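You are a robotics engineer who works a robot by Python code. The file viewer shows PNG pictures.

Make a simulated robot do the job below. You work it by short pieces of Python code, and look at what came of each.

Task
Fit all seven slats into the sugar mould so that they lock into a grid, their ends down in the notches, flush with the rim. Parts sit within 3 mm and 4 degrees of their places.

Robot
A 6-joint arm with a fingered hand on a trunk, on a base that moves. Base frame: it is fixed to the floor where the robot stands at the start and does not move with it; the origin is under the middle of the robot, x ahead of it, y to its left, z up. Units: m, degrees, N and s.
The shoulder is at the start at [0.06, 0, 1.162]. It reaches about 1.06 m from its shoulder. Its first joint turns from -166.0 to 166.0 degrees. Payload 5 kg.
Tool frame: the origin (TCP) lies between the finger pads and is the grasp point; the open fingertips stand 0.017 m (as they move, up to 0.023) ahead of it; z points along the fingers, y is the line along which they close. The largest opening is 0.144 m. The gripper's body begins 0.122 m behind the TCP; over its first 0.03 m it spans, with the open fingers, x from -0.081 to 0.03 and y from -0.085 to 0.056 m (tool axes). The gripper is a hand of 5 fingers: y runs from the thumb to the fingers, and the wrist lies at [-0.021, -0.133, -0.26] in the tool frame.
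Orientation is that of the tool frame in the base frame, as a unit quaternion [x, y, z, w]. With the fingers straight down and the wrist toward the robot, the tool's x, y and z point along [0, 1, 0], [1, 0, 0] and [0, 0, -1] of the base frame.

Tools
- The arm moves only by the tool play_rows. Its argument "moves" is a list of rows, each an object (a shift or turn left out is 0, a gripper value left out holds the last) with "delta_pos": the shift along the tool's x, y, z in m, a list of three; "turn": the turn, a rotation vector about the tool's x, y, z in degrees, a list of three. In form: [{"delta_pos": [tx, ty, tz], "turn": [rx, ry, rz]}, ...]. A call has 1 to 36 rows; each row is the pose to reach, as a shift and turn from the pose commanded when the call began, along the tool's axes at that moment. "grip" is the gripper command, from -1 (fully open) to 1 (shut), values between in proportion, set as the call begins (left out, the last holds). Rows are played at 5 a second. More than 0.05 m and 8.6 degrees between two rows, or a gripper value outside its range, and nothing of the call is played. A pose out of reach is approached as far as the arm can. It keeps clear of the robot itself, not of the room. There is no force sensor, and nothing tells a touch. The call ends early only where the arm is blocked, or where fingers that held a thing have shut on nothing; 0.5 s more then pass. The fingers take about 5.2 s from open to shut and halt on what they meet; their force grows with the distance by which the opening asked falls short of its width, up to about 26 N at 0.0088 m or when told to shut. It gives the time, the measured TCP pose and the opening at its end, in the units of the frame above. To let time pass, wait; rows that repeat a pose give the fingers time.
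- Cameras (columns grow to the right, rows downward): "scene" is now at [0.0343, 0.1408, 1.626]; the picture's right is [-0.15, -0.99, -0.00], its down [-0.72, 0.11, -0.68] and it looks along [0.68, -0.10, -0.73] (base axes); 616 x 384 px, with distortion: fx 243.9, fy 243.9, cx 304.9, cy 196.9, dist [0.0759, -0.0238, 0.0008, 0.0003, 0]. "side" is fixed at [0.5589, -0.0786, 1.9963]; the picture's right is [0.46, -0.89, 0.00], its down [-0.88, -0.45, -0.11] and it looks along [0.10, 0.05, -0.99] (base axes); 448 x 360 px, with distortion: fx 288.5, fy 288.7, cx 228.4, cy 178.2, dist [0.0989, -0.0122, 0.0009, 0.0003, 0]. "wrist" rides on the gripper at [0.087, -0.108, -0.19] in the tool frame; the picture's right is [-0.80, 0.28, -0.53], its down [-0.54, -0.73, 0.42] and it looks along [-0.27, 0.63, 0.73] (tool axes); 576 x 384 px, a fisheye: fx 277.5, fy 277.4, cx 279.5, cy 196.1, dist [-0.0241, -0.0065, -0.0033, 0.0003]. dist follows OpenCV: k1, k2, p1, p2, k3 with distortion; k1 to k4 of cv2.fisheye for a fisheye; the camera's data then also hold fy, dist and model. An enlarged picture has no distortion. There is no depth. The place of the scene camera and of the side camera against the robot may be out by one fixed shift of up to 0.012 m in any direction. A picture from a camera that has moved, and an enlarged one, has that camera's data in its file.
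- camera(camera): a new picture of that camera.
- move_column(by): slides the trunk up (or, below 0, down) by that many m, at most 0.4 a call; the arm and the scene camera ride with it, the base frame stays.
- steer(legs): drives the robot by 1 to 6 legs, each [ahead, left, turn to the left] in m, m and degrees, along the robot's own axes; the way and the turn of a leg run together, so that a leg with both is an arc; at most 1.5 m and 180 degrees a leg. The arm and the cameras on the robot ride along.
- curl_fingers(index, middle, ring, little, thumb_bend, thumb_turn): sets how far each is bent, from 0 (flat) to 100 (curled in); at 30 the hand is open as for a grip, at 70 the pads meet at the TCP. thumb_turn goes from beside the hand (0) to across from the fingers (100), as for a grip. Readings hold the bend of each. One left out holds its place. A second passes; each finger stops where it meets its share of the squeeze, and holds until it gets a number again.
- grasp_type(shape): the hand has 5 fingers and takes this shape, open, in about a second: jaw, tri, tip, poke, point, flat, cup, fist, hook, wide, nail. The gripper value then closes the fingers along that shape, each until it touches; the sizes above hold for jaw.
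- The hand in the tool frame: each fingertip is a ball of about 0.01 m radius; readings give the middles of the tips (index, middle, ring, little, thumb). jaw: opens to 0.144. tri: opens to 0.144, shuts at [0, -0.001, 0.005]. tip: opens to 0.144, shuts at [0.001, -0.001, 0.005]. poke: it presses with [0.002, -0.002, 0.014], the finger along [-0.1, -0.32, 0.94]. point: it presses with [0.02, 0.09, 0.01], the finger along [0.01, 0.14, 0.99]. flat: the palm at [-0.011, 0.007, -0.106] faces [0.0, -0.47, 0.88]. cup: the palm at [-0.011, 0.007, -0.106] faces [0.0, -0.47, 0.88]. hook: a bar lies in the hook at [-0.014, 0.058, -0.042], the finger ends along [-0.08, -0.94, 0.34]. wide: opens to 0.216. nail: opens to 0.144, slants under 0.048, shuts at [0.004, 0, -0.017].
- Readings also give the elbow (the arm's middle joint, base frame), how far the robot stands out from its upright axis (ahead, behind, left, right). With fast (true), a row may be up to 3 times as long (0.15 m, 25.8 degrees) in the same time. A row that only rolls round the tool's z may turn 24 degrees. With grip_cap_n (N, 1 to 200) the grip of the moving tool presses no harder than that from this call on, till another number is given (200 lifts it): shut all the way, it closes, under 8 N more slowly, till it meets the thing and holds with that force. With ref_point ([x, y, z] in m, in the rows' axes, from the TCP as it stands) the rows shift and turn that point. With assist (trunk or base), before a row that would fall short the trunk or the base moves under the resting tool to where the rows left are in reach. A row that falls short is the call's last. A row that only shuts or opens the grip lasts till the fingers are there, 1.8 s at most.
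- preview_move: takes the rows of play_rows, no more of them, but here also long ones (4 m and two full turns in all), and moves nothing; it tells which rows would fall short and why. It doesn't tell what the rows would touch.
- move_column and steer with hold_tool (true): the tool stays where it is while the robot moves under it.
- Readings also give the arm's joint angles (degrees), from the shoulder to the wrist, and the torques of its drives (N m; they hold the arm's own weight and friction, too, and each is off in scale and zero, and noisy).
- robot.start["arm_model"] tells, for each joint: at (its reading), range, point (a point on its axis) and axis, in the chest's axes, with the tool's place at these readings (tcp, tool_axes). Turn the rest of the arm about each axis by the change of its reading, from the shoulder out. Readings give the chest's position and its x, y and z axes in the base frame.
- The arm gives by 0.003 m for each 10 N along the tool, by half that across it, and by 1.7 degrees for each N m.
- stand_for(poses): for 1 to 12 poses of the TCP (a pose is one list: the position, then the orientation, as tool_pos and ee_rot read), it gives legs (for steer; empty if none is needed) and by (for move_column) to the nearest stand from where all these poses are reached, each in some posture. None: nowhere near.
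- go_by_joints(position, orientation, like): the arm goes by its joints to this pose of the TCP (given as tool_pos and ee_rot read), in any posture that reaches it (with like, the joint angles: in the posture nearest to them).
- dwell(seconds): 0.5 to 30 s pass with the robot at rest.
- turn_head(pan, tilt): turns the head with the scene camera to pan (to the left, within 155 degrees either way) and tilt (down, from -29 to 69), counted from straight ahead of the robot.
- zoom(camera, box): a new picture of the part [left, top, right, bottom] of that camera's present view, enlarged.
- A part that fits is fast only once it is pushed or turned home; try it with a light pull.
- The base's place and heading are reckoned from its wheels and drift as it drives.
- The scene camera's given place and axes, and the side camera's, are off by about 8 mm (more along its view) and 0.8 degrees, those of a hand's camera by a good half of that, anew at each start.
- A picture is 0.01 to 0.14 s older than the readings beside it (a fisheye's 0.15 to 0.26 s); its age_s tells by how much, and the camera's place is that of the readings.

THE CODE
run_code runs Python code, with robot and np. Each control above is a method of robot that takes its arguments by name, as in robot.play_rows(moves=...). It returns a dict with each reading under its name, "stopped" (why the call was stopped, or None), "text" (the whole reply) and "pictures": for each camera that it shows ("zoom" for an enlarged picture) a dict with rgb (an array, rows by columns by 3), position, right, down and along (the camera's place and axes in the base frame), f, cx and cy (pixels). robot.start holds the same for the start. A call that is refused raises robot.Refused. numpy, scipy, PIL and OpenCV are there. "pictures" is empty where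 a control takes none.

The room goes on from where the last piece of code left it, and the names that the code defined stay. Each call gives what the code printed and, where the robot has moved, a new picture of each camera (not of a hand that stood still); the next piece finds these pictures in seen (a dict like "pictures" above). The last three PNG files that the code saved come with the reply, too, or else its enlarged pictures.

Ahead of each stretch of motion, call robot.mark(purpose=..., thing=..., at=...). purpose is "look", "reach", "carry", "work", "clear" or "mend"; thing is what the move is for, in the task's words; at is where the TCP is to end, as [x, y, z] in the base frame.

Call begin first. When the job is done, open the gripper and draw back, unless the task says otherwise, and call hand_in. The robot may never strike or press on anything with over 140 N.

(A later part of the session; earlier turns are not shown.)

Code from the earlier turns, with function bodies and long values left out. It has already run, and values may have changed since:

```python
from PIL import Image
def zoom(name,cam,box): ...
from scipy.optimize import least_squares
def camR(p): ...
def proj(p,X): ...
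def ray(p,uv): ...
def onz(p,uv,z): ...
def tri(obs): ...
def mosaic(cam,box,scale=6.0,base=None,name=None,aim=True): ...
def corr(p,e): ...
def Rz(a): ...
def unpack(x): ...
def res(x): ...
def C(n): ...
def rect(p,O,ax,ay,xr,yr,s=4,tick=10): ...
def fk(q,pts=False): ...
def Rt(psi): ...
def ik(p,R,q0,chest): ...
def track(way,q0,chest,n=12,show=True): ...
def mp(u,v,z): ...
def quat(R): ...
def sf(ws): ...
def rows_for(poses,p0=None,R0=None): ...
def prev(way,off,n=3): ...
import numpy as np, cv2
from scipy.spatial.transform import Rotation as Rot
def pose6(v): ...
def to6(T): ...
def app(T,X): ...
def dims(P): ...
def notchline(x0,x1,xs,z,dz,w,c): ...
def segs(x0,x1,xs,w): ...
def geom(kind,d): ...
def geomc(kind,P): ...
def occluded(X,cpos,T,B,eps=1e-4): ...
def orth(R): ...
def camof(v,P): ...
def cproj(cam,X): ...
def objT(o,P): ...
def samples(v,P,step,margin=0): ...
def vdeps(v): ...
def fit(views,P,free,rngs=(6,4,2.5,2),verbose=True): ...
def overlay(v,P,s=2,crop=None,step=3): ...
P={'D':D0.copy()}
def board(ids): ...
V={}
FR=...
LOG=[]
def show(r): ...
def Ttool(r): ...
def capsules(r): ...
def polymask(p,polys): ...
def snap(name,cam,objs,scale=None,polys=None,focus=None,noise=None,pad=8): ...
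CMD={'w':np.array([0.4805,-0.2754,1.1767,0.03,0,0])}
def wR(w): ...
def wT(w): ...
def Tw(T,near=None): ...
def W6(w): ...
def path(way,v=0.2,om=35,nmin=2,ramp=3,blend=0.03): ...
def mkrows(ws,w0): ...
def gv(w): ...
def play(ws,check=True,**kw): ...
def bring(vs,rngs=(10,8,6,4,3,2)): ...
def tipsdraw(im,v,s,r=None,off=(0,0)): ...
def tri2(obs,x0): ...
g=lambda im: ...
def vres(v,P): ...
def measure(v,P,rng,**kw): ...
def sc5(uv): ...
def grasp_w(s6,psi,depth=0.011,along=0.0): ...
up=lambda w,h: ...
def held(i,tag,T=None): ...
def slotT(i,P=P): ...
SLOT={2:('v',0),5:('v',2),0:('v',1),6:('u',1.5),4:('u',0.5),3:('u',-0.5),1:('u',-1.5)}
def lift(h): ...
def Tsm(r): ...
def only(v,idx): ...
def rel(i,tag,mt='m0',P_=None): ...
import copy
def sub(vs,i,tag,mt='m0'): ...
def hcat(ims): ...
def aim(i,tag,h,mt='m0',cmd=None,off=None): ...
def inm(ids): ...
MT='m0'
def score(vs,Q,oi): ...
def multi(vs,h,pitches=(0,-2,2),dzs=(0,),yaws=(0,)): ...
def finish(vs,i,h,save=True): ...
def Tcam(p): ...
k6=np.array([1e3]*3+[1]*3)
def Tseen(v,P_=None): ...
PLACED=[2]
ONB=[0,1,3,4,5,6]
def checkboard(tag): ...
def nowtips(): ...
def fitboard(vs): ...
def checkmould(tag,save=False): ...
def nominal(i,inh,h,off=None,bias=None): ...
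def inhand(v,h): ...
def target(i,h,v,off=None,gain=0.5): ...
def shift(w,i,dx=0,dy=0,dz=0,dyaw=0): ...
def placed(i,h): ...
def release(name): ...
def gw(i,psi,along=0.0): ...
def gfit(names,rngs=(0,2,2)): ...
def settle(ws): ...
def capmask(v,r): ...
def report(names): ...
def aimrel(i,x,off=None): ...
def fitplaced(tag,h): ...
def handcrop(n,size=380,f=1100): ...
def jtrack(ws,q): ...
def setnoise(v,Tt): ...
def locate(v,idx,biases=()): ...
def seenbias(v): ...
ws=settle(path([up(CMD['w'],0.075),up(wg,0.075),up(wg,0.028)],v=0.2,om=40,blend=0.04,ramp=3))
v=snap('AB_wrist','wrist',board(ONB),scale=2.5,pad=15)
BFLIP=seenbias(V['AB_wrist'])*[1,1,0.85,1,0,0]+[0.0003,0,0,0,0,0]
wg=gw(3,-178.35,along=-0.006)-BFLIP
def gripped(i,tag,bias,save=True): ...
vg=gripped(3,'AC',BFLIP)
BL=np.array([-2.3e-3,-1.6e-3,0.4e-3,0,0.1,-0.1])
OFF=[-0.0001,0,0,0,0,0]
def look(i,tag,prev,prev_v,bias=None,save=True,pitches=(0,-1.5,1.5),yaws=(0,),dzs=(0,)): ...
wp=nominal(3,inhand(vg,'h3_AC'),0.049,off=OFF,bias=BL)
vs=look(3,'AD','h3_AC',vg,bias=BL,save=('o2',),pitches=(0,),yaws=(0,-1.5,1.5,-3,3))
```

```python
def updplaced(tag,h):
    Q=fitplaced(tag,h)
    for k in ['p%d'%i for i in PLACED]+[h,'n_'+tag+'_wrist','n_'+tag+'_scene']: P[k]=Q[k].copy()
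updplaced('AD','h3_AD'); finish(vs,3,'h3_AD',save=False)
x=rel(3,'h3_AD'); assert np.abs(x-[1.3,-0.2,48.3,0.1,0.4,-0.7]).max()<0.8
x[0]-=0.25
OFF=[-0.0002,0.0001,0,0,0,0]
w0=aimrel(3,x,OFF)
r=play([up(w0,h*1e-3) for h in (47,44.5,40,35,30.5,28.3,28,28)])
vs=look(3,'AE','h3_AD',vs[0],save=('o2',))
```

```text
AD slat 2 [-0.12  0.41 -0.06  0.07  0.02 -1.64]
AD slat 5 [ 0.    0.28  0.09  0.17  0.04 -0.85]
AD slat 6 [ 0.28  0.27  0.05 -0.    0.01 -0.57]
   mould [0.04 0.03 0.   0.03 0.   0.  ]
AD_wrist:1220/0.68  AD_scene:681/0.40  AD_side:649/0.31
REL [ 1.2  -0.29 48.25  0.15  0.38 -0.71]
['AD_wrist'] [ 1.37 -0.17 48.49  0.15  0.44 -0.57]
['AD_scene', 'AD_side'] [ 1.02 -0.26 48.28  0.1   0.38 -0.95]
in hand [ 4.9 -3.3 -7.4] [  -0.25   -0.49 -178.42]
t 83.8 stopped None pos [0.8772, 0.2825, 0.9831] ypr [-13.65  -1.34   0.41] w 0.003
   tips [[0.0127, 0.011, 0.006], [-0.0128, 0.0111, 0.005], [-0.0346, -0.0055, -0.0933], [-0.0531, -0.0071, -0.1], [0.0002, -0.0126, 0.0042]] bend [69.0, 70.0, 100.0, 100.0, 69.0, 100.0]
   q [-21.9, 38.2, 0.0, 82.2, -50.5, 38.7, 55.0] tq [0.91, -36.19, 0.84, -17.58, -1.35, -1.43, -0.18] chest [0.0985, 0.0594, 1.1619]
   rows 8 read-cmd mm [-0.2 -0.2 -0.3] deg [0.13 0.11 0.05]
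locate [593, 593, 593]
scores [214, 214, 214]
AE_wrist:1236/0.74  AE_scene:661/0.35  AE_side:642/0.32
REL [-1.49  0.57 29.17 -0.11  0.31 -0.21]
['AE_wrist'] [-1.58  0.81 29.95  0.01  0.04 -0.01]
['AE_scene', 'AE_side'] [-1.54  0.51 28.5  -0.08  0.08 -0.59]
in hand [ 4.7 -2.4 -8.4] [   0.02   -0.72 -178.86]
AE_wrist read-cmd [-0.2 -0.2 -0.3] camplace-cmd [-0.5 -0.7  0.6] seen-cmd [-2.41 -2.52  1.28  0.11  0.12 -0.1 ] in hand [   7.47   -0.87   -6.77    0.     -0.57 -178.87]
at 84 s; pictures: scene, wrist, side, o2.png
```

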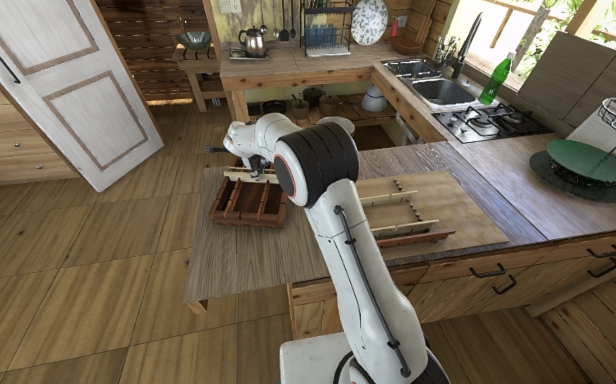

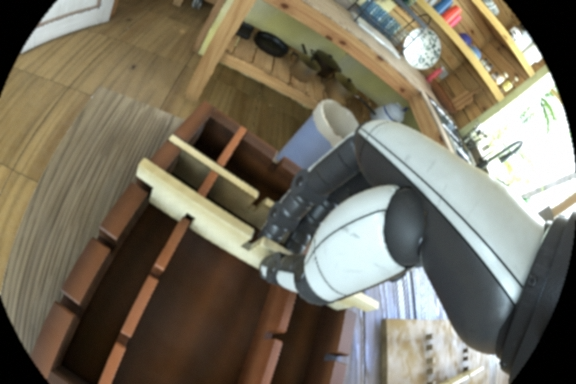

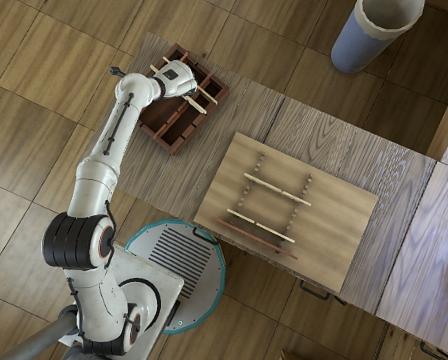

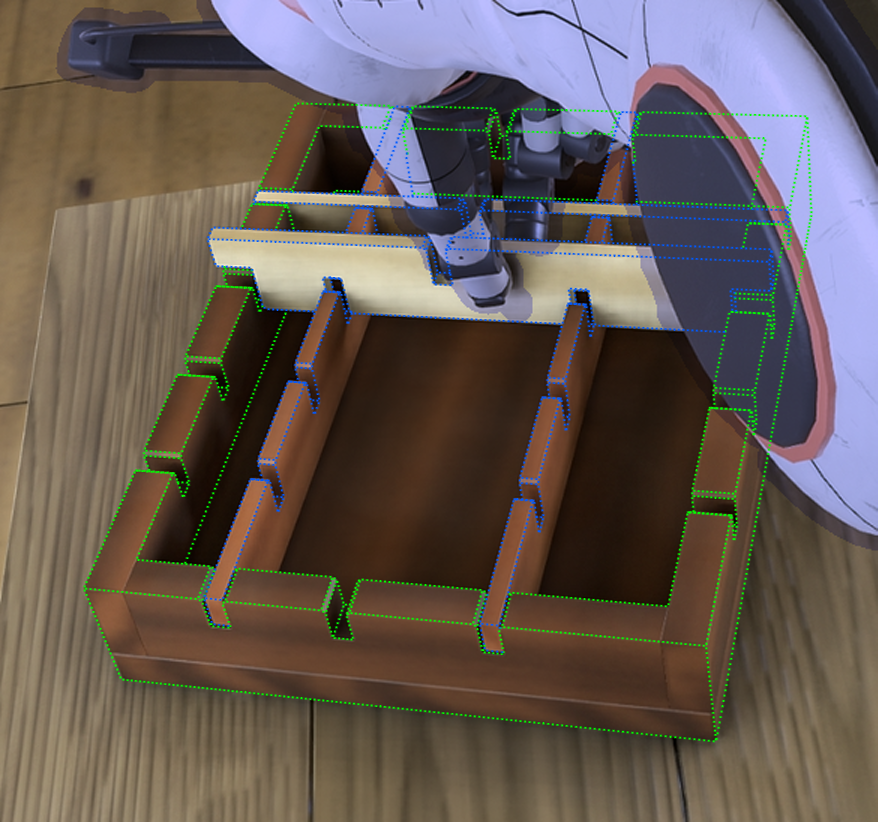

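```python
w0=aimrel(3,[-1.6,0.5,28.5,-0.05,0.1,-0.3],[-0.2e-3,0.1e-3,0,0,0,0])
r=play([up(w0,h*1e-3) for h in (28,26,23,20,17,14.5,14,14)])
vs=look(3,'AF','h3_AE',vs[0],save=('o2',))
```

```text
t 85.5 stopped None pos [0.8787, 0.2843, 0.9695] ypr [-13.65  -1.34   0.41] w 0.003
   tips [[0.0127, 0.011, 0.006], [-0.0128, 0.0111, 0.005], [-0.0346, -0.0055, -0.0933], [-0.0531, -0.0071, -0.1], [0.0003, -0.0135, 0.0036]] bend [69.0, 70.0, 100.0, 100.0, 69.0, 100.0]
   q [-22.0, 39.5, 0.0, 82.2, -51.6, 37.6, 57.0] tq [0.97, -36.34, 0.56, -17.51, -1.2, -1.28, -0.18] chest [0.0985, 0.0594, 1.1619]
   rows 8 read-cmd mm [0.6 0.3 0.6] deg [ 0.08 -0.19 -0.05]
locate [656, 654, 654]
scores [224, 224, 224]
AF_wrist:1344/0.69  AF_scene:648/0.34  AF_side:638/0.33
REL [ 0.09 -0.37 14.09 -0.06  0.31 -0.24]
['AF_wrist'] [-0.   -0.4  14.17 -0.02  0.21 -0.12]
['AF_scene', 'AF_side'] [ 0.41 -0.38 13.87 -0.14  0.38 -0.52]
in hand [ 4.2 -2.6 -6.9] [  -0.03   -0.72 -178.89]
AF_wrist read-cmd [0.6 0.3 0.6] camplace-cmd [0.4 0.6 1.6] seen-cmd [-1.87 -2.34  0.94  0.08 -0.17 -0.17] in hand [   7.33   -0.79   -6.54   -0.03   -0.6  -178.91]
at 86 s; pictures: scene, wrist, side, o2.png
```

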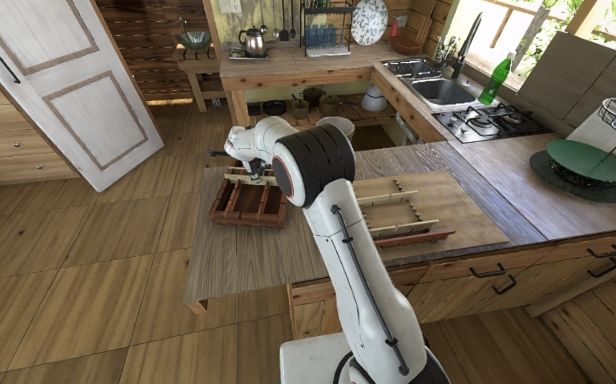

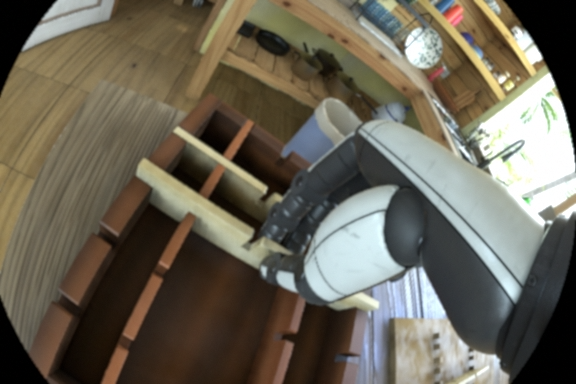

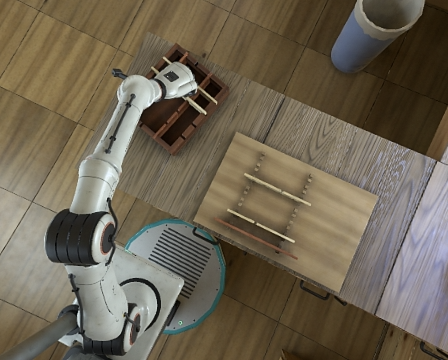

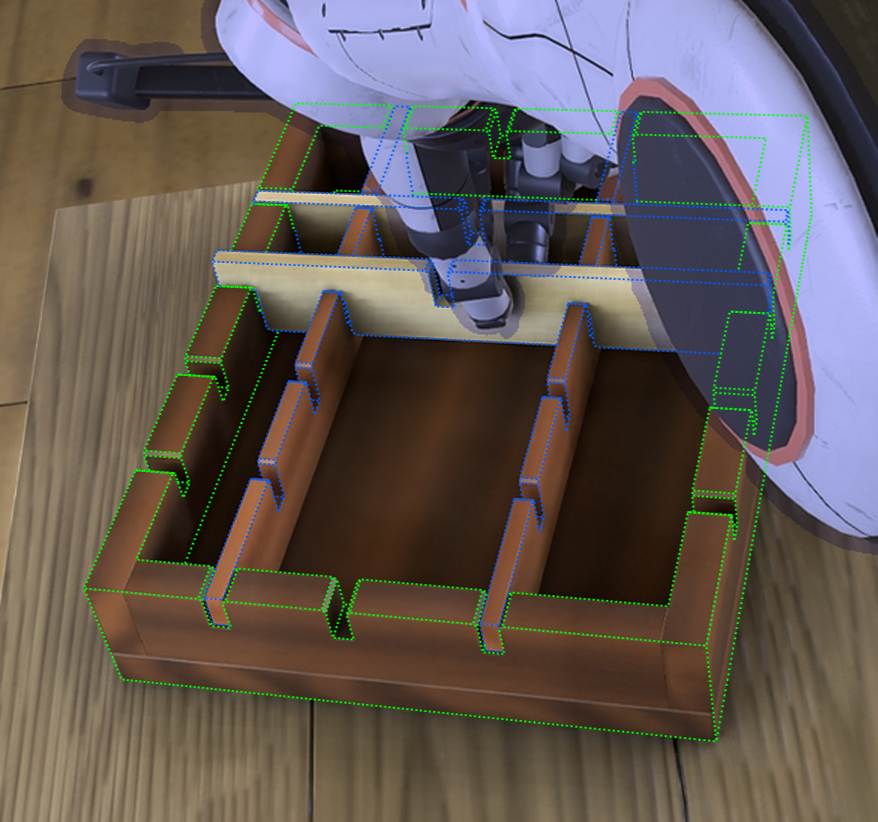

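```python
w1=shift(w0,3,dx=-0.0001,dy=0.0003)
r=play([up(w1,h*1e-3) for h in (11.5,7,2.5,-1.2,-2,-2)])
vs=look(3,'AG','h3_AF',vs[0],save=('o2',),pitches=(0,),dzs=(0,0.002))
```

```text
t 86.8 stopped None pos [0.8774, 0.2857, 0.9552] ypr [-13.81  -1.34   0.41] w 0.0034
   tips [[0.0127, 0.011, 0.006], [-0.0126, 0.0121, 0.006], [-0.0346, -0.0055, -0.0933], [-0.0531, -0.0071, -0.1], [0.0003, -0.0135, 0.0036]] bend [69.0, 70.0, 100.0, 100.0, 69.0, 100.0]
   q [-22.0, 40.5, 0.0, 82.8, -53.0, 36.2, 59.6] tq [0.37, -34.44, 0.48, -15.95, -1.02, -1.01, -0.29] chest [0.0984, 0.0593, 1.1619]
   rows 6 read-cmd mm [-0.4  1.7  2.3] deg [-0.08 -0.19 -0.05]
locate [701, 703, 703]
scores [127, 127]
AG_wrist:1376/0.69  AG_scene:611/0.35  AG_side:622/0.33
REL [-0.35  0.41  0.15 -0.07  0.18 -0.63]
['AG_wrist'] [-0.35  0.21  0.03 -0.08  0.23 -0.27]
['AG_scene', 'AG_side'] [-0.39  0.5   0.11  0.    0.08 -0.91]
in hand [ 2.7 -1.7 -7.3] [  -0.18   -0.59 -179.27]
AG_wrist read-cmd [-0.4  1.7  2.3] camplace-cmd [ 0.1 -0.2  1.3] seen-cmd [-2.13 -2.21  2.42  0.   -0.23 -0.11] in hand [   6.93   -0.97   -7.11   -0.09   -0.53 -179.24]
at 87 s; pictures: scene, wrist, side, o2.png
```

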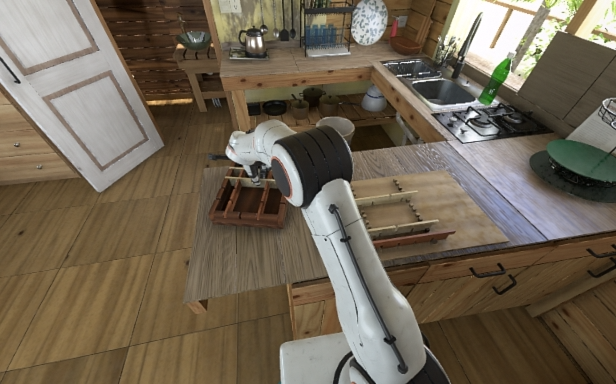

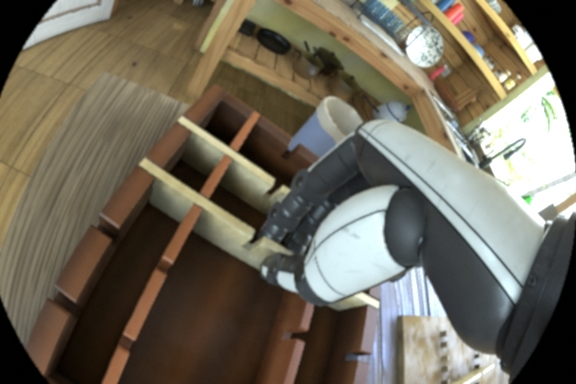

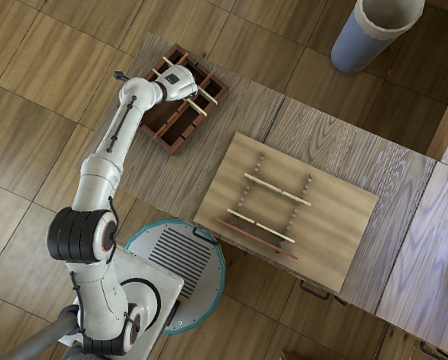

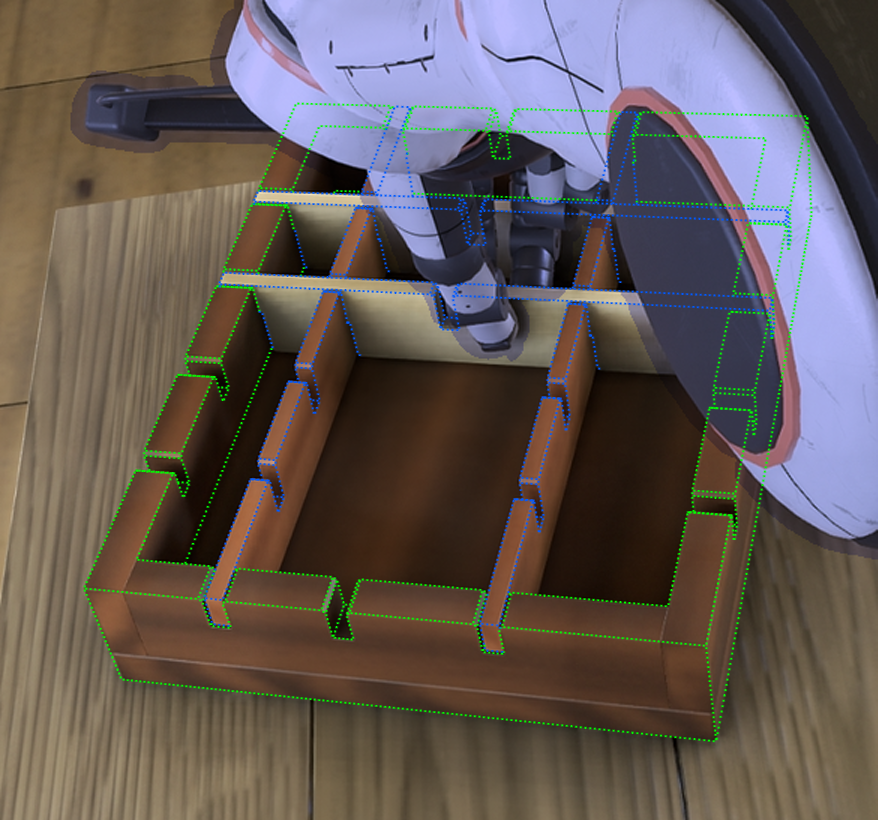

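```python
placed(3,'h3_AG'); TILT=-2.2
Q,Q0=checkboard('AG_b'); assert np.abs(Q['s4']-Q0['s4'])[:2].max()<0.001
BFLIP=np.array([-2.0e-3,3.2e-3,1.2e-3,-0.05,0,0])
wg=gw(4,-178.35,along=-0.006)-BFLIP
ws=settle(path([up(CMD['w'],0.075),up(wg,0.075),wg],v=0.2,om=40,blend=0.04,ramp=4))[:-1]; ws[-1]=wg
release('second short slat, seated')
robot.mark(purpose='reach',thing='third short slat',at=[float(a) for a in wg[:3]])
r=play(ws); assert abs(r['tool_pos'][2]-wg[2])<0.0035
r=play([wg],grip=1,grip_cap_n=10)
vg=gripped(4,'AH',BFLIP)
d,Q=checkmould('AH',save=True)
```

```text
0 [ 0.  -0.1  0. ] | 1 [-0.  -0.1  0. ] | 4 [-0.1  0.1  0. ] | 
t 88.3 stopped None pos [0.8779, 0.2846, 0.9524] ypr [-13.49  -1.36   0.24] w 0.0172
   tips [[0.0131, 0.0183, 0.0066], [-0.0128, 0.0193, 0.0046], [-0.035, -0.0105, -0.0806], [-0.0523, -0.0107, -0.0912], [0.0006, -0.0201, 0.0044]] bend [64.0, 65.0, 96.0, 98.0, 65.0, 100.0]
   q [-22.1, 40.6, 0.0, 82.9, -53.1, 36.1, 59.8] tq [0.47, -35.78, 0.62, -17.25, -1.14, -1.07, -0.24] chest [0.0985, 0.0594, 1.1619]
   rows 1 read-cmd mm [ 0.1  0.6 -0.5] deg [ 0.24 -0.21 -0.21]
t 95.4 stopped None pos [0.7209, -0.1904, 0.9465] ypr [-178.05   -2.27   -0.2 ] w 0.0172
   tips [[0.0131, 0.0183, 0.0066], [-0.0128, 0.0193, 0.0046], [-0.035, -0.01, -0.0778], [-0.0511, -0.0123, -0.0874], [0.0006, -0.0201, 0.0044]] bend [64.0, 65.0, 95.0, 96.0, 65.0, 100.0]
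   q [17.7, 63.8, 0.0, 42.7, -69.1, 143.1, 103.7] tq [0.57, -37.9, 1.02, -13.73, -0.99, 0.55, -0.21] chest [0.0991, 0.0588, 1.1616]
   rows 29 read-cmd mm [ 0.2  1.7 -0.3] deg [ 0.25 -0.07 -0.2 ]
t 96.9 stopped None pos [0.7208, -0.1905, 0.9461] ypr [-178.21   -2.27   -0.2 ] w 0.0048
   tips [[0.0127, 0.011, 0.0057], [-0.0117, 0.0123, 0.0047], [-0.0352, -0.0098, -0.0856], [-0.051, -0.0097, -0.0948], [-0.0002, -0.0131, 0.0042]] bend [69.0, 69.0, 99.0, 100.0, 68.0, 100.0]
   q [17.7, 63.9, 0.0, 42.7, -69.2, 143.1, 103.7] tq [1.1, -38.93, 0.87, -14.47, -0.88, 0.57, -0.25] chest [0.0991, 0.0588, 1.1616]
   rows 1 read-cmd mm [ 0.1  1.6 -0.7] deg [ 0.09 -0.07 -0.2 ]
locate [184, 187]
scores [155, 155, 155]
AH_wrist:319/0.31
moved by grip [ 1.13 -0.32  0.84  0.05  0.08 -1.  ]
AH_wrist read-cmd [ 0.1  1.6 -0.7] camplace-cmd [-1.7  1.4  0.1] seen-cmd [-2.25  4.4   0.5   0.03  0.16 -0.04] in hand [   7.54   -0.52   -7.56    0.05   -0.05 -178.71]
s0 [ 0.   0.  -0.  -0.   0.  -0.2]
s1 [ 0.3  0.1 -0.  -0.3  0.   0.8]
mould moved [-0.05 -0.07  0.    0.03  0.    0.  ]
  slat 2 [ 0.04  0.51  0.14  0.01  0.05 -1.49]
  slat 5 [ 0.1   0.4   0.23  0.04  0.06 -1.56]
  slat 6 [ 0.21  0.46  0.13 -0.04  0.08 -0.26]
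  slat 3 [-0.44  0.57  0.15  0.01  0.04 -0.67]
at 97 s; pictures: scene, wrist, side, o1.png, o3.png
```

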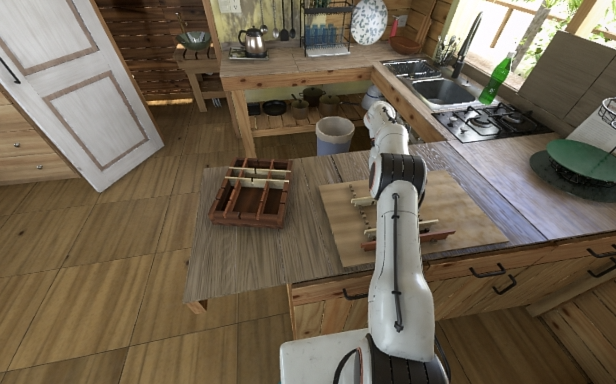

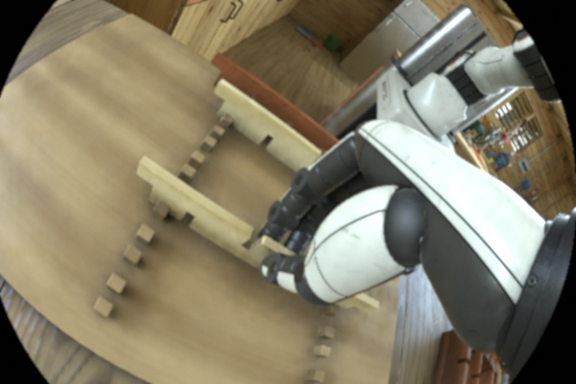

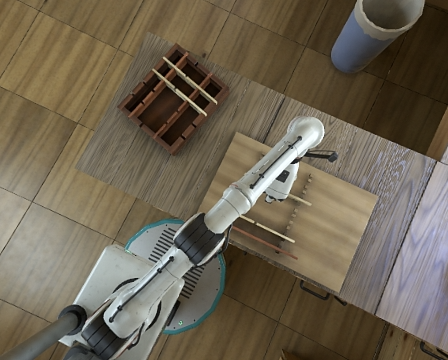

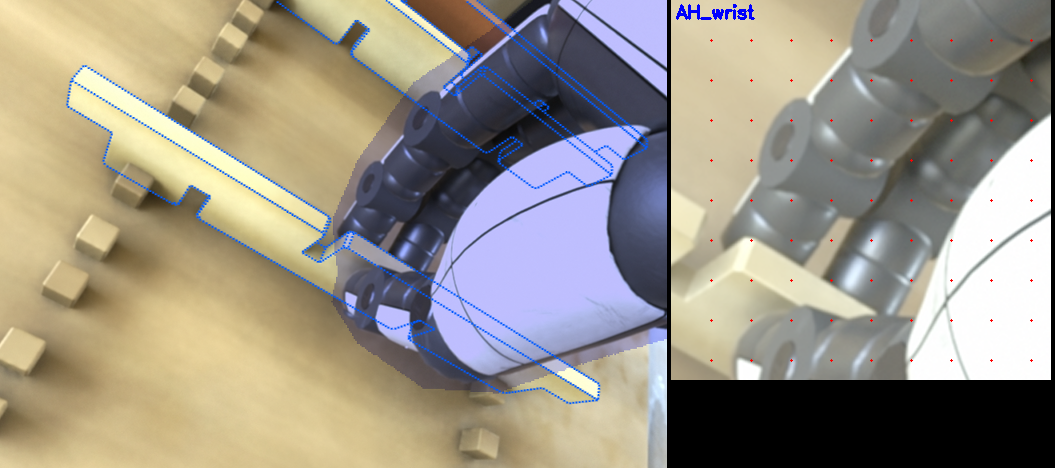

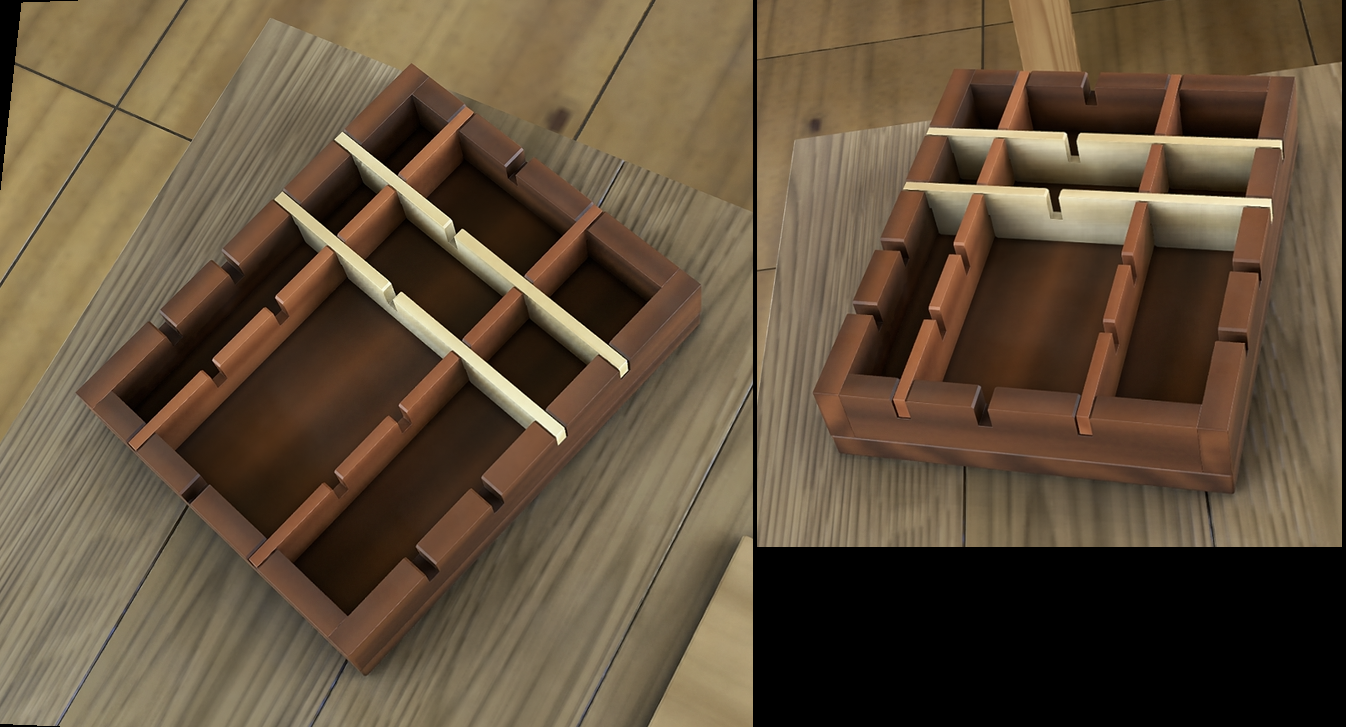

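```python
for i in PLACED: P['p%d'%i]=Q['p%d'%i].copy()
BL=np.array([-2.1e-3,-2.2e-3,0.6e-3,0,-0.05,-0.1])
SAG=np.array([0.4,-0.2,0.4,0,-0.5,-0.5])/k6
OFF=[-0.0002,0.0001,0,0,0,0]
wp=nominal(4,pose6(to6(inhand(vg,'h4_AH'))+SAG),0.049,off=OFF,bias=BL); print(wp)
robot.mark(purpose='carry',thing='third short slat',at=[float(a) for a in up(wp,-0.049)[:3]])
ws=settle(path([up(CMD['w'],0.078),up(wp,0.035),wp],v=0.2,om=40,blend=0.04,ramp=5))
print(jtrack(ws,np.array(LOG[-1]['joint angles'])).max(0))
r=play(ws)
vs=look(4,'AI','h4_AH',vg,bias=BL,save=('o2',),pitches=(0,),yaws=(0,-1.5,1.5,-3,3))
```

```text
[  0.8195   0.2971   1.0035 -13.5195  -0.7298   0.6397]
[ 17.8689  64.4465  92.3301 -51.2798 157.1236 102.2589   0.    ]
t 103.9 stopped None pos [0.82, 0.2976, 1.0033] ypr [-13.4   -0.77   0.42] w 0.0045
   tips [[0.0118, 0.0114, 0.0065], [-0.0117, 0.0123, 0.0047], [-0.036, -0.0062, -0.0924], [-0.0527, -0.0078, -0.0996], [-0.0002, -0.0131, 0.0042]] bend [69.0, 69.0, 100.0, 100.0, 69.0, 100.0]
   q [-25.1, 30.0, 0.0, 92.2, -52.7, 39.5, 59.6] tq [1.0, -32.76, 0.36, -17.49, -1.25, -1.28, -0.24] chest [0.0971, 0.0597, 1.1611]
   rows 30 read-cmd mm [ 0.5  0.5 -0.2] deg [ 0.12 -0.04 -0.22]
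locate [622, 621, 620]
scores [186, 102, 189, 75, 202]
AI_wrist:1239/0.74  AI_scene:630/0.35  AI_side:778/0.33
REL [-0.42  1.39 51.21  1.57 -0.56  1.5 ]
['AI_wrist'] [ 0.16  0.89 49.49  1.15 -0.3   1.78]
['AI_scene', 'AI_side'] [ 0.43  0.77 50.72  1.64 -0.55  1.71]
in hand [  4.6  -3.9 -10.3] [  -1.39    0.15 -177.71]
AI_wrist read-cmd [ 0.5  0.5 -0.2] camplace-cmd [ 1.3  1.6 -0.2] seen-cmd [-1.77 -0.39 -0.56 -0.1   0.06 -0.39] in hand [   5.87   -1.9   -10.6    -1.61    0.32 -177.81]
at 104 s; pictures: scene, wrist, side, o2.png
```

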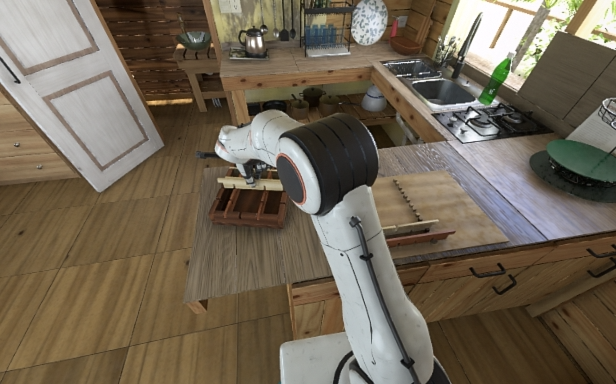

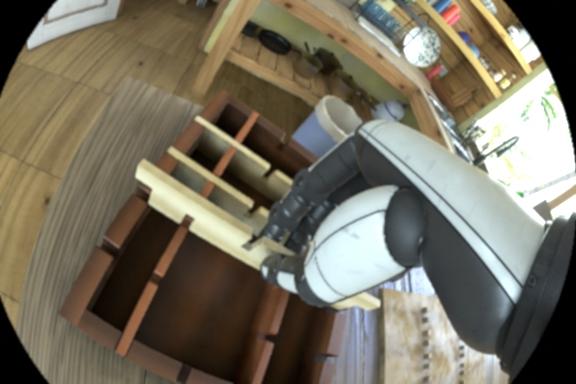

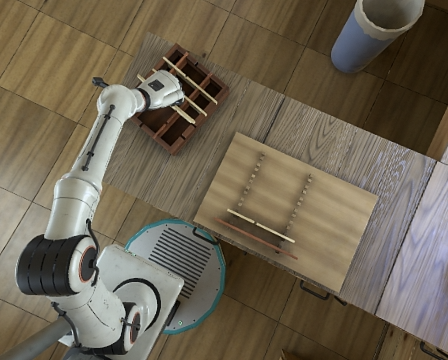

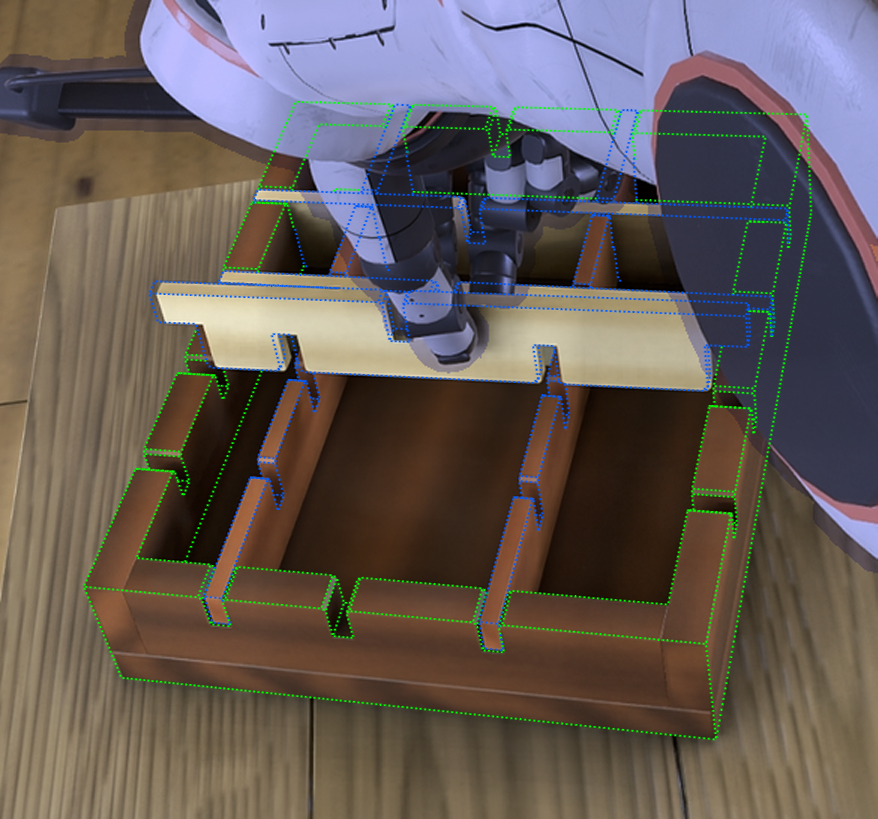

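```python
def multi(vs,h,pitches=(0,-2,2),dzs=(0,),yaws=(0,)):
    oi=len(vs[0]['objs'])-1; T0_=pose6(P[h]); best=[]
    for a in pitches:
      for dz in dzs:
        for yw in yaws:
            Q=copy.deepcopy(P); Q[h]=to6(T0_@lift(-0.011+dz)@pose6([0,0,0,yw,a,0])@lift(0.011)); x0=Q[h].copy()
            fit([only(vs[0],[oi])],Q,{h:(x0,[0,0,0,1,2,0])},rngs=(12,8,5),verbose=False)
            fit([only(vs[0],[oi])],Q,{h:(x0,[.0003,.0003,.0003,1,2,.5])},rngs=(5,3,2),verbose=False)
            s1=score(vs[:1],Q,oi)
            fit([only(v,[oi]) for v in vs],Q,{h:(Q[h].copy(),[.002,.002,.002,1,2,2])},rngs=(3,2),verbose=False)
            best.append((score(vs,Q,oi)+s1,Q[h].copy()))
    print('scores',[round(b[0]) for b in best]); P[h]=max(best,key=lambda b:b[0])[1]; FR[h]=(P[h].copy(),[.01,.01,.01,3,3,6])
P['h4_AI']=to6(Tseen(vs[0])@inhand(vg,'h4_AH'))
multi(vs,'h4_AI',pitches=(0,),yaws=(-0.7,0,0.7,1.4)); finish(vs,4,'h4_AI',save=('o1','o2')); report([('AI_wrist','h4_AI')])
```

```text
scores [280, 280, 281, 281]
AI_wrist:1251/0.74  AI_scene:625/0.48  AI_side:783/0.35
REL [ 0.79  0.29 49.46  0.88 -0.02  2.28]
['AI_wrist'] [ 1.    0.14 48.27  0.67  0.49  2.16]
['AI_scene', 'AI_side'] [ 1.97 -0.78 49.29  0.67  0.41  1.99]
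in hand [ 5.7 -2.8 -8.5] [  -0.71   -0.39 -176.94]
AI_wrist read-cmd [ 0.5  0.5 -0.2] camplace-cmd [ 1.3  1.6 -0.2] seen-cmd [-1.7  -0.41 -0.45 -0.11  0.11 -0.37] in hand [   7.08   -0.9    -8.72   -0.94   -0.25 -177.09]
at 104 s; pictures: o1.png, o2.png
```

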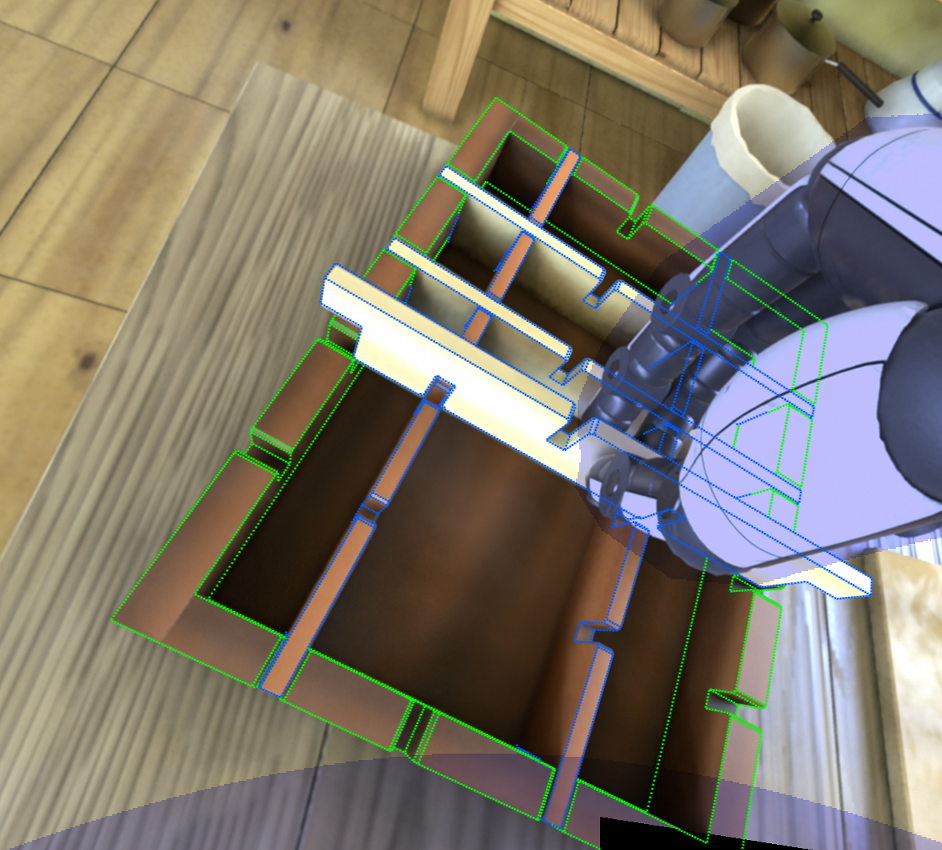

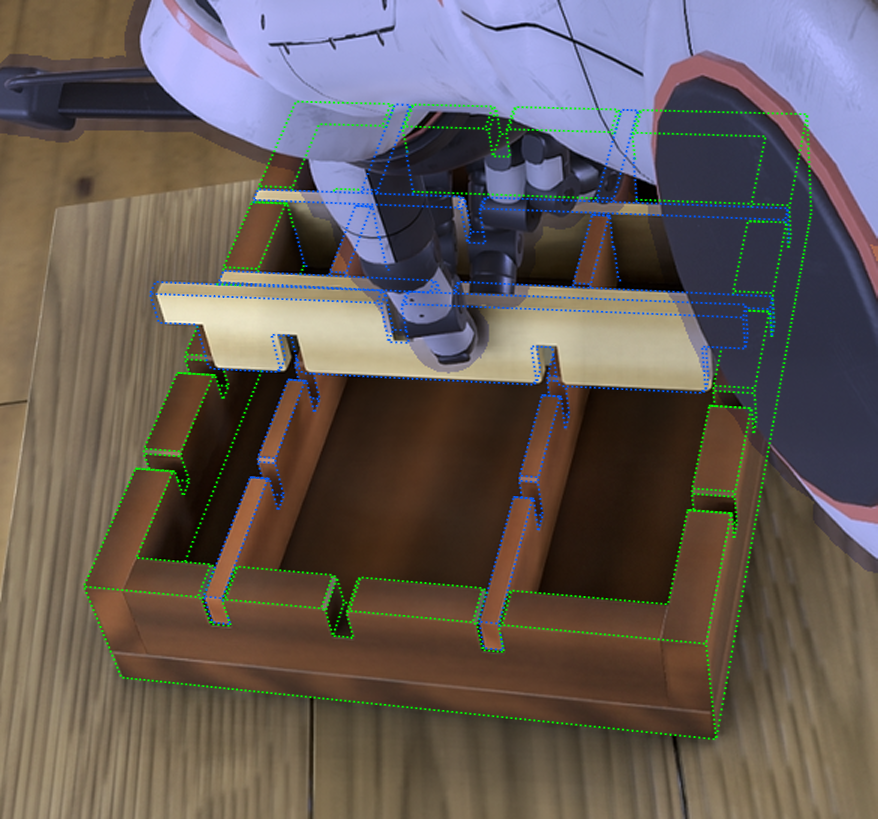

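```python
def analyse(vs,i,h,inh,pitches=(0,),yaws=(0,),dzs=(0,),save=()):
    oi=len(vs[0]['objs'])-1; vw=vs[0]
    P[h]=to6(Tseen(vw)@inh); multi([vw],h,pitches,dzs,yaws)
    fit([vw],P,{h:FR[h],vw['noise']:(P[vw['noise']].copy(),[.15]*3+[.001]*3)},rngs=(2.5,2))
    rw=rel(i,h,MT); S=pose6(P[MT])@slotT(i); best=[]
    for d in ((0,0,0),(-1.5,0,0),(1.5,0,0),(-3,0,0),(0,1.2,0),(0,-1.2,0),(-1.5,1.2,0),(0,0,-1.5)):
        Q=copy.deepcopy(P); Q[h][:3]+=S[:3,:3]@np.array(d)*1e-3
        fit([only(v,[oi]) for v in vs[1:]],Q,{h:(Q[h].copy(),[.002,.002,.002,.3,.3,.4])},rngs=(3,2,2),verbose=False)
        best.append((score(vs[1:],Q,oi),rel(i,h,MT,Q),Q))
    print('scores2',[round(b[0]) for b in best]); _,rs,Q=max(best,key=lambda b:b[0])
    print('WRIST',rw); print('LATER',rs); report([(vw['name'],h)])
    for v,s,n,q in zip(vs,(0.8,1.5,1.2),('o1','o2','o3'),(P,Q,Q)):
        if n in save: Image.fromarray(overlay(v,q,s,step=3/min(s,1))).save(n+'.png')
    return rw,rs
def look(i,tag,prev,prev_v,bias=None,save=(),pitches=(0,-1.5,1.5),yaws=(0,),dzs=(0,)):
    global RW,RS
    h='h%d_%s'%(i,tag); inh=inhand(prev_v,prev); bias=seenbias(prev_v) if bias is None else bias
    P[h]=to6(wT(CMD['w']+bias)@inh); FR[h]=(P[h].copy(),[.01,.01,.01,3,3,6])
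    ob=[dict(kind='mould',pose=MT)]+inm(PLACED)+[held(i,h)]
    vs=[snap(tag+'_'+c,c,ob,scale=2.5 if c=='wrist' else 6) for c in ('wrist','scene','side')]
    locate(vs[0],range(len(ob)-1),[bias,bias+[0,0,0.002,0,0,0]])
    fit([only(vs[1],range(len(ob)-1))],P,{vs[1]['noise']:(np.zeros(6),[.1]*3+[.001]*3)},rngs=(6,4,3,2),verbose=False)
    RW,RS=analyse(vs,i,h,inh,pitches,yaws,dzs,save)
    return vs
RW,RS=analyse(vs,4,'h4_AI',inhand(vg,'h4_AH'),yaws=(0,0.8),save=('o2',))
```

```text
scores [268, 268]
AI_wrist:1258/0.68
scores2 [165, 165, 147, 165, 117, 165, 141, 79]
WRIST [ 1.    0.13 48.27  0.67  0.49  2.16]
LATER [-0.9  -0.84 49.11  0.62  0.47  2.02]
AI_wrist read-cmd [ 0.5  0.5 -0.2] camplace-cmd [ 1.3  1.6 -0.2] seen-cmd [-1.84 -0.41 -0.58 -0.1   0.04 -0.38] in hand [   7.31   -0.61   -7.65   -0.73   -0.75 -177.13]
at 104 s; pictures: o2.png
```

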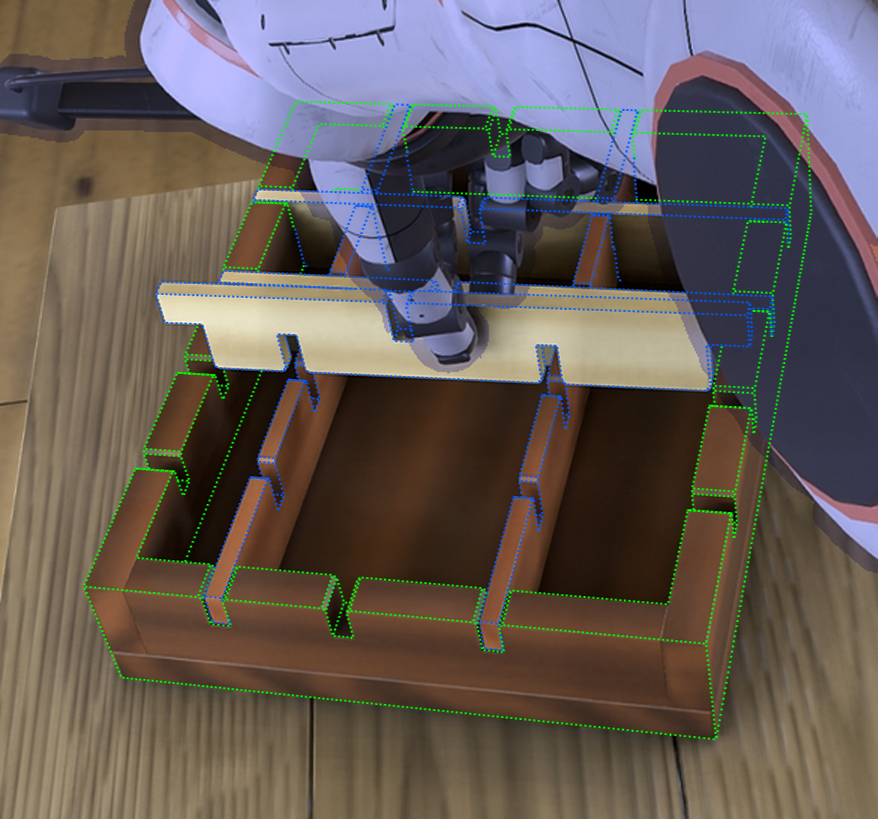

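```python
BL=np.array([-2.0e-3,-2.0e-3,0.4e-3,-0.03,-0.03,-0.2])
w0=nominal(4,inhand(vs[0],'h4_AI'),0.0,off=OFF,bias=BL); print((w0-aimrel(4,(RW+RS)/2,OFF))*k6)
c=CMD['w'].copy(); e=up(w0,0.047)
r=play([(c+e)/2]+[up(w0,h*1e-3) for h in (46.5,44,40,35,30.5,28.3,28,28)])
vs=look(4,'AJ','h4_AI',vs[0],bias=BL,save=('o2',))
```

```text
[ 0.4055  0.5714 -0.6167 -0.0991  0.001  -0.16  ]
t 105.8 stopped None pos [0.82, 0.2985, 0.9818] ypr [-13.98  -2.44   0.71] w 0.0043
   tips [[0.0118, 0.0114, 0.0065], [-0.0117, 0.0123, 0.0047], [-0.036, -0.0062, -0.0924], [-0.0527, -0.0078, -0.0996], [-0.0002, -0.0131, 0.0042]] bend [69.0, 69.0, 100.0, 100.0, 69.0, 100.0]
   q [-25.7, 31.0, 0.0, 94.6, -59.2, 36.5, 68.9] tq [0.69, -33.31, 0.6, -16.79, -1.38, -0.9, -0.14] chest [0.0971, 0.0598, 1.1611]
   rows 9 read-cmd mm [ 0.4  0.9 -0.4] deg [ 0.29  0.37 -0.27]
locate [650, 648, 649]
scores [271, 271, 270]
AJ_wrist:1321/0.69
scores2 [135, 134, 135, 125, 135, 136, 134, 135]
WRIST [-0.83  0.25 28.86  0.38 -0.09 -0.63]
LATER [-0.57 -0.15 28.18  0.38 -0.15 -0.83]
AJ_wrist read-cmd [ 0.4  0.9 -0.4] camplace-cmd [0.4 0.3 2.5] seen-cmd [-1.87 -2.54  1.31  0.19  0.27 -0.3 ] in hand [   7.16   -1.02   -7.62   -0.89   -0.56 -178.06]
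at 106 s; pictures: scene, wrist, side, o2.png
```

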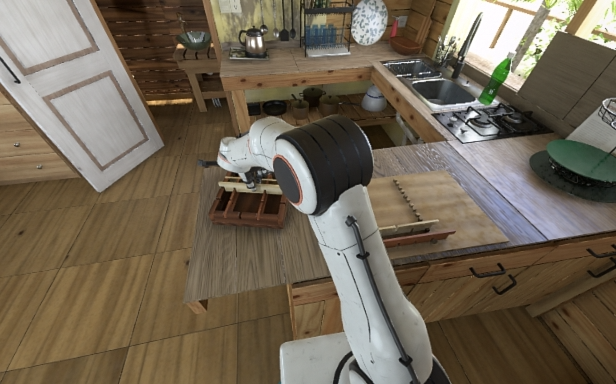

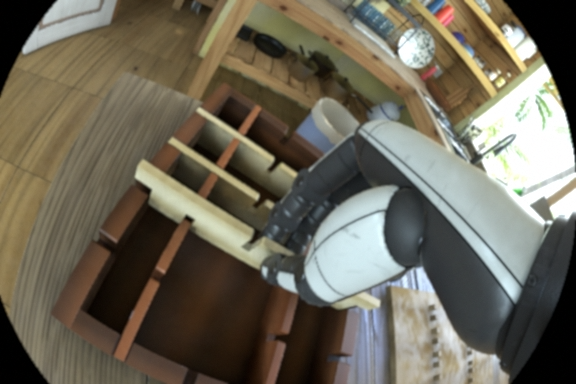

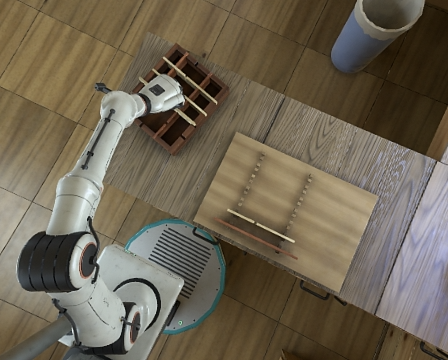

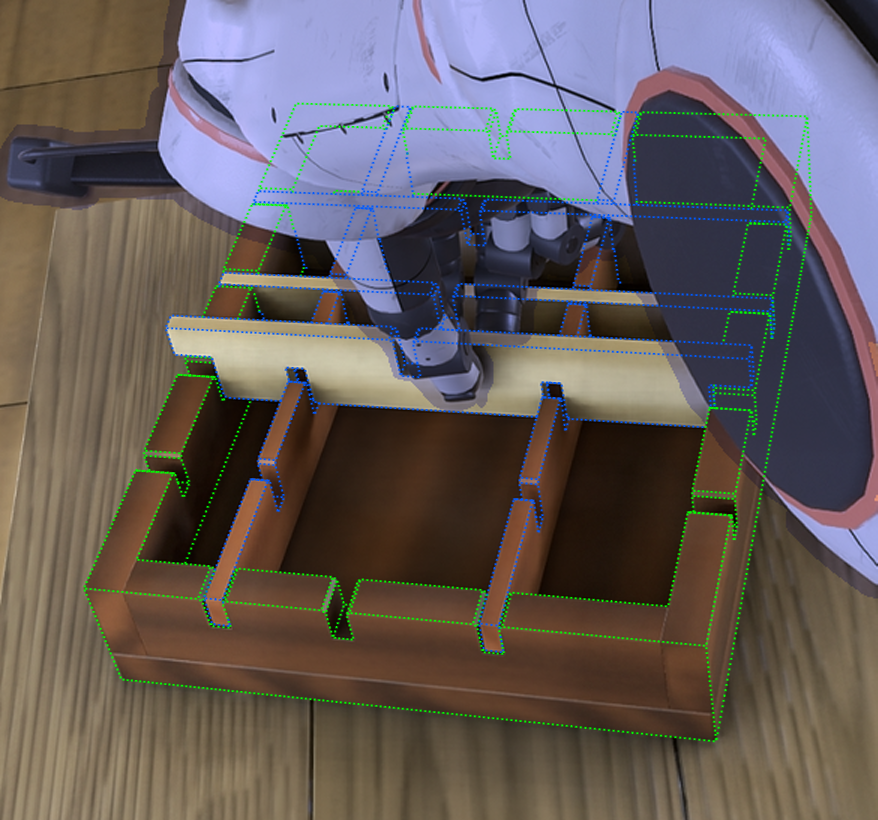

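```python
x=RW*0.4+RS*0.6; x[2]=RS[2]; x[5]*=0.7
w0=aimrel(4,x,OFF)
r=play([up(w0,h*1e-3) for h in (27.7,26,23,20,17,14.5,14,14)])
vs=look(4,'AK','h4_AJ',vs[0],save=('o2',))
```

```text
t 107.5 stopped None pos [0.8194, 0.2989, 0.9681] ypr [-14.56  -2.51   0.81] w 0.0043
   tips [[0.0118, 0.0114, 0.0065], [-0.0132, 0.0108, 0.0055], [-0.036, -0.0062, -0.0924], [-0.0527, -0.0078, -0.0996], [-0.0002, -0.0131, 0.0042]] bend [70.0, 69.0, 100.0, 100.0, 69.0, 100.0]
   q [-25.9, 32.5, 0.0, 94.6, -61.0, 36.0, 71.8] tq [0.77, -33.54, 0.89, -17.14, -1.37, -0.7, -0.24] chest [0.0971, 0.0598, 1.1611]
   rows 8 read-cmd mm [-0.1  0.9  0.1] deg [ 0.08 -0.22 -0.03]
locate [619, 619, 618]
scores [243, 243, 243]
AK_wrist:1344/0.80
scores2 [119, 119, 119, 112, 119, 119, 112, 119]
WRIST [ 0.08  0.02 13.84  0.22 -0.48 -0.57]
LATER [ 0.1   0.03 13.74  0.11 -0.27 -0.95]
AK_wrist read-cmd [-0.1  0.9  0.1] camplace-cmd [ 0.9 -0.1  0.9] seen-cmd [-1.33 -2.23  0.33  0.14 -0.15 -0.16] in hand [   7.19   -1.1    -7.77   -1.14   -0.17 -178.1 ]
at 108 s; pictures: scene, wrist, side, o2.png
```

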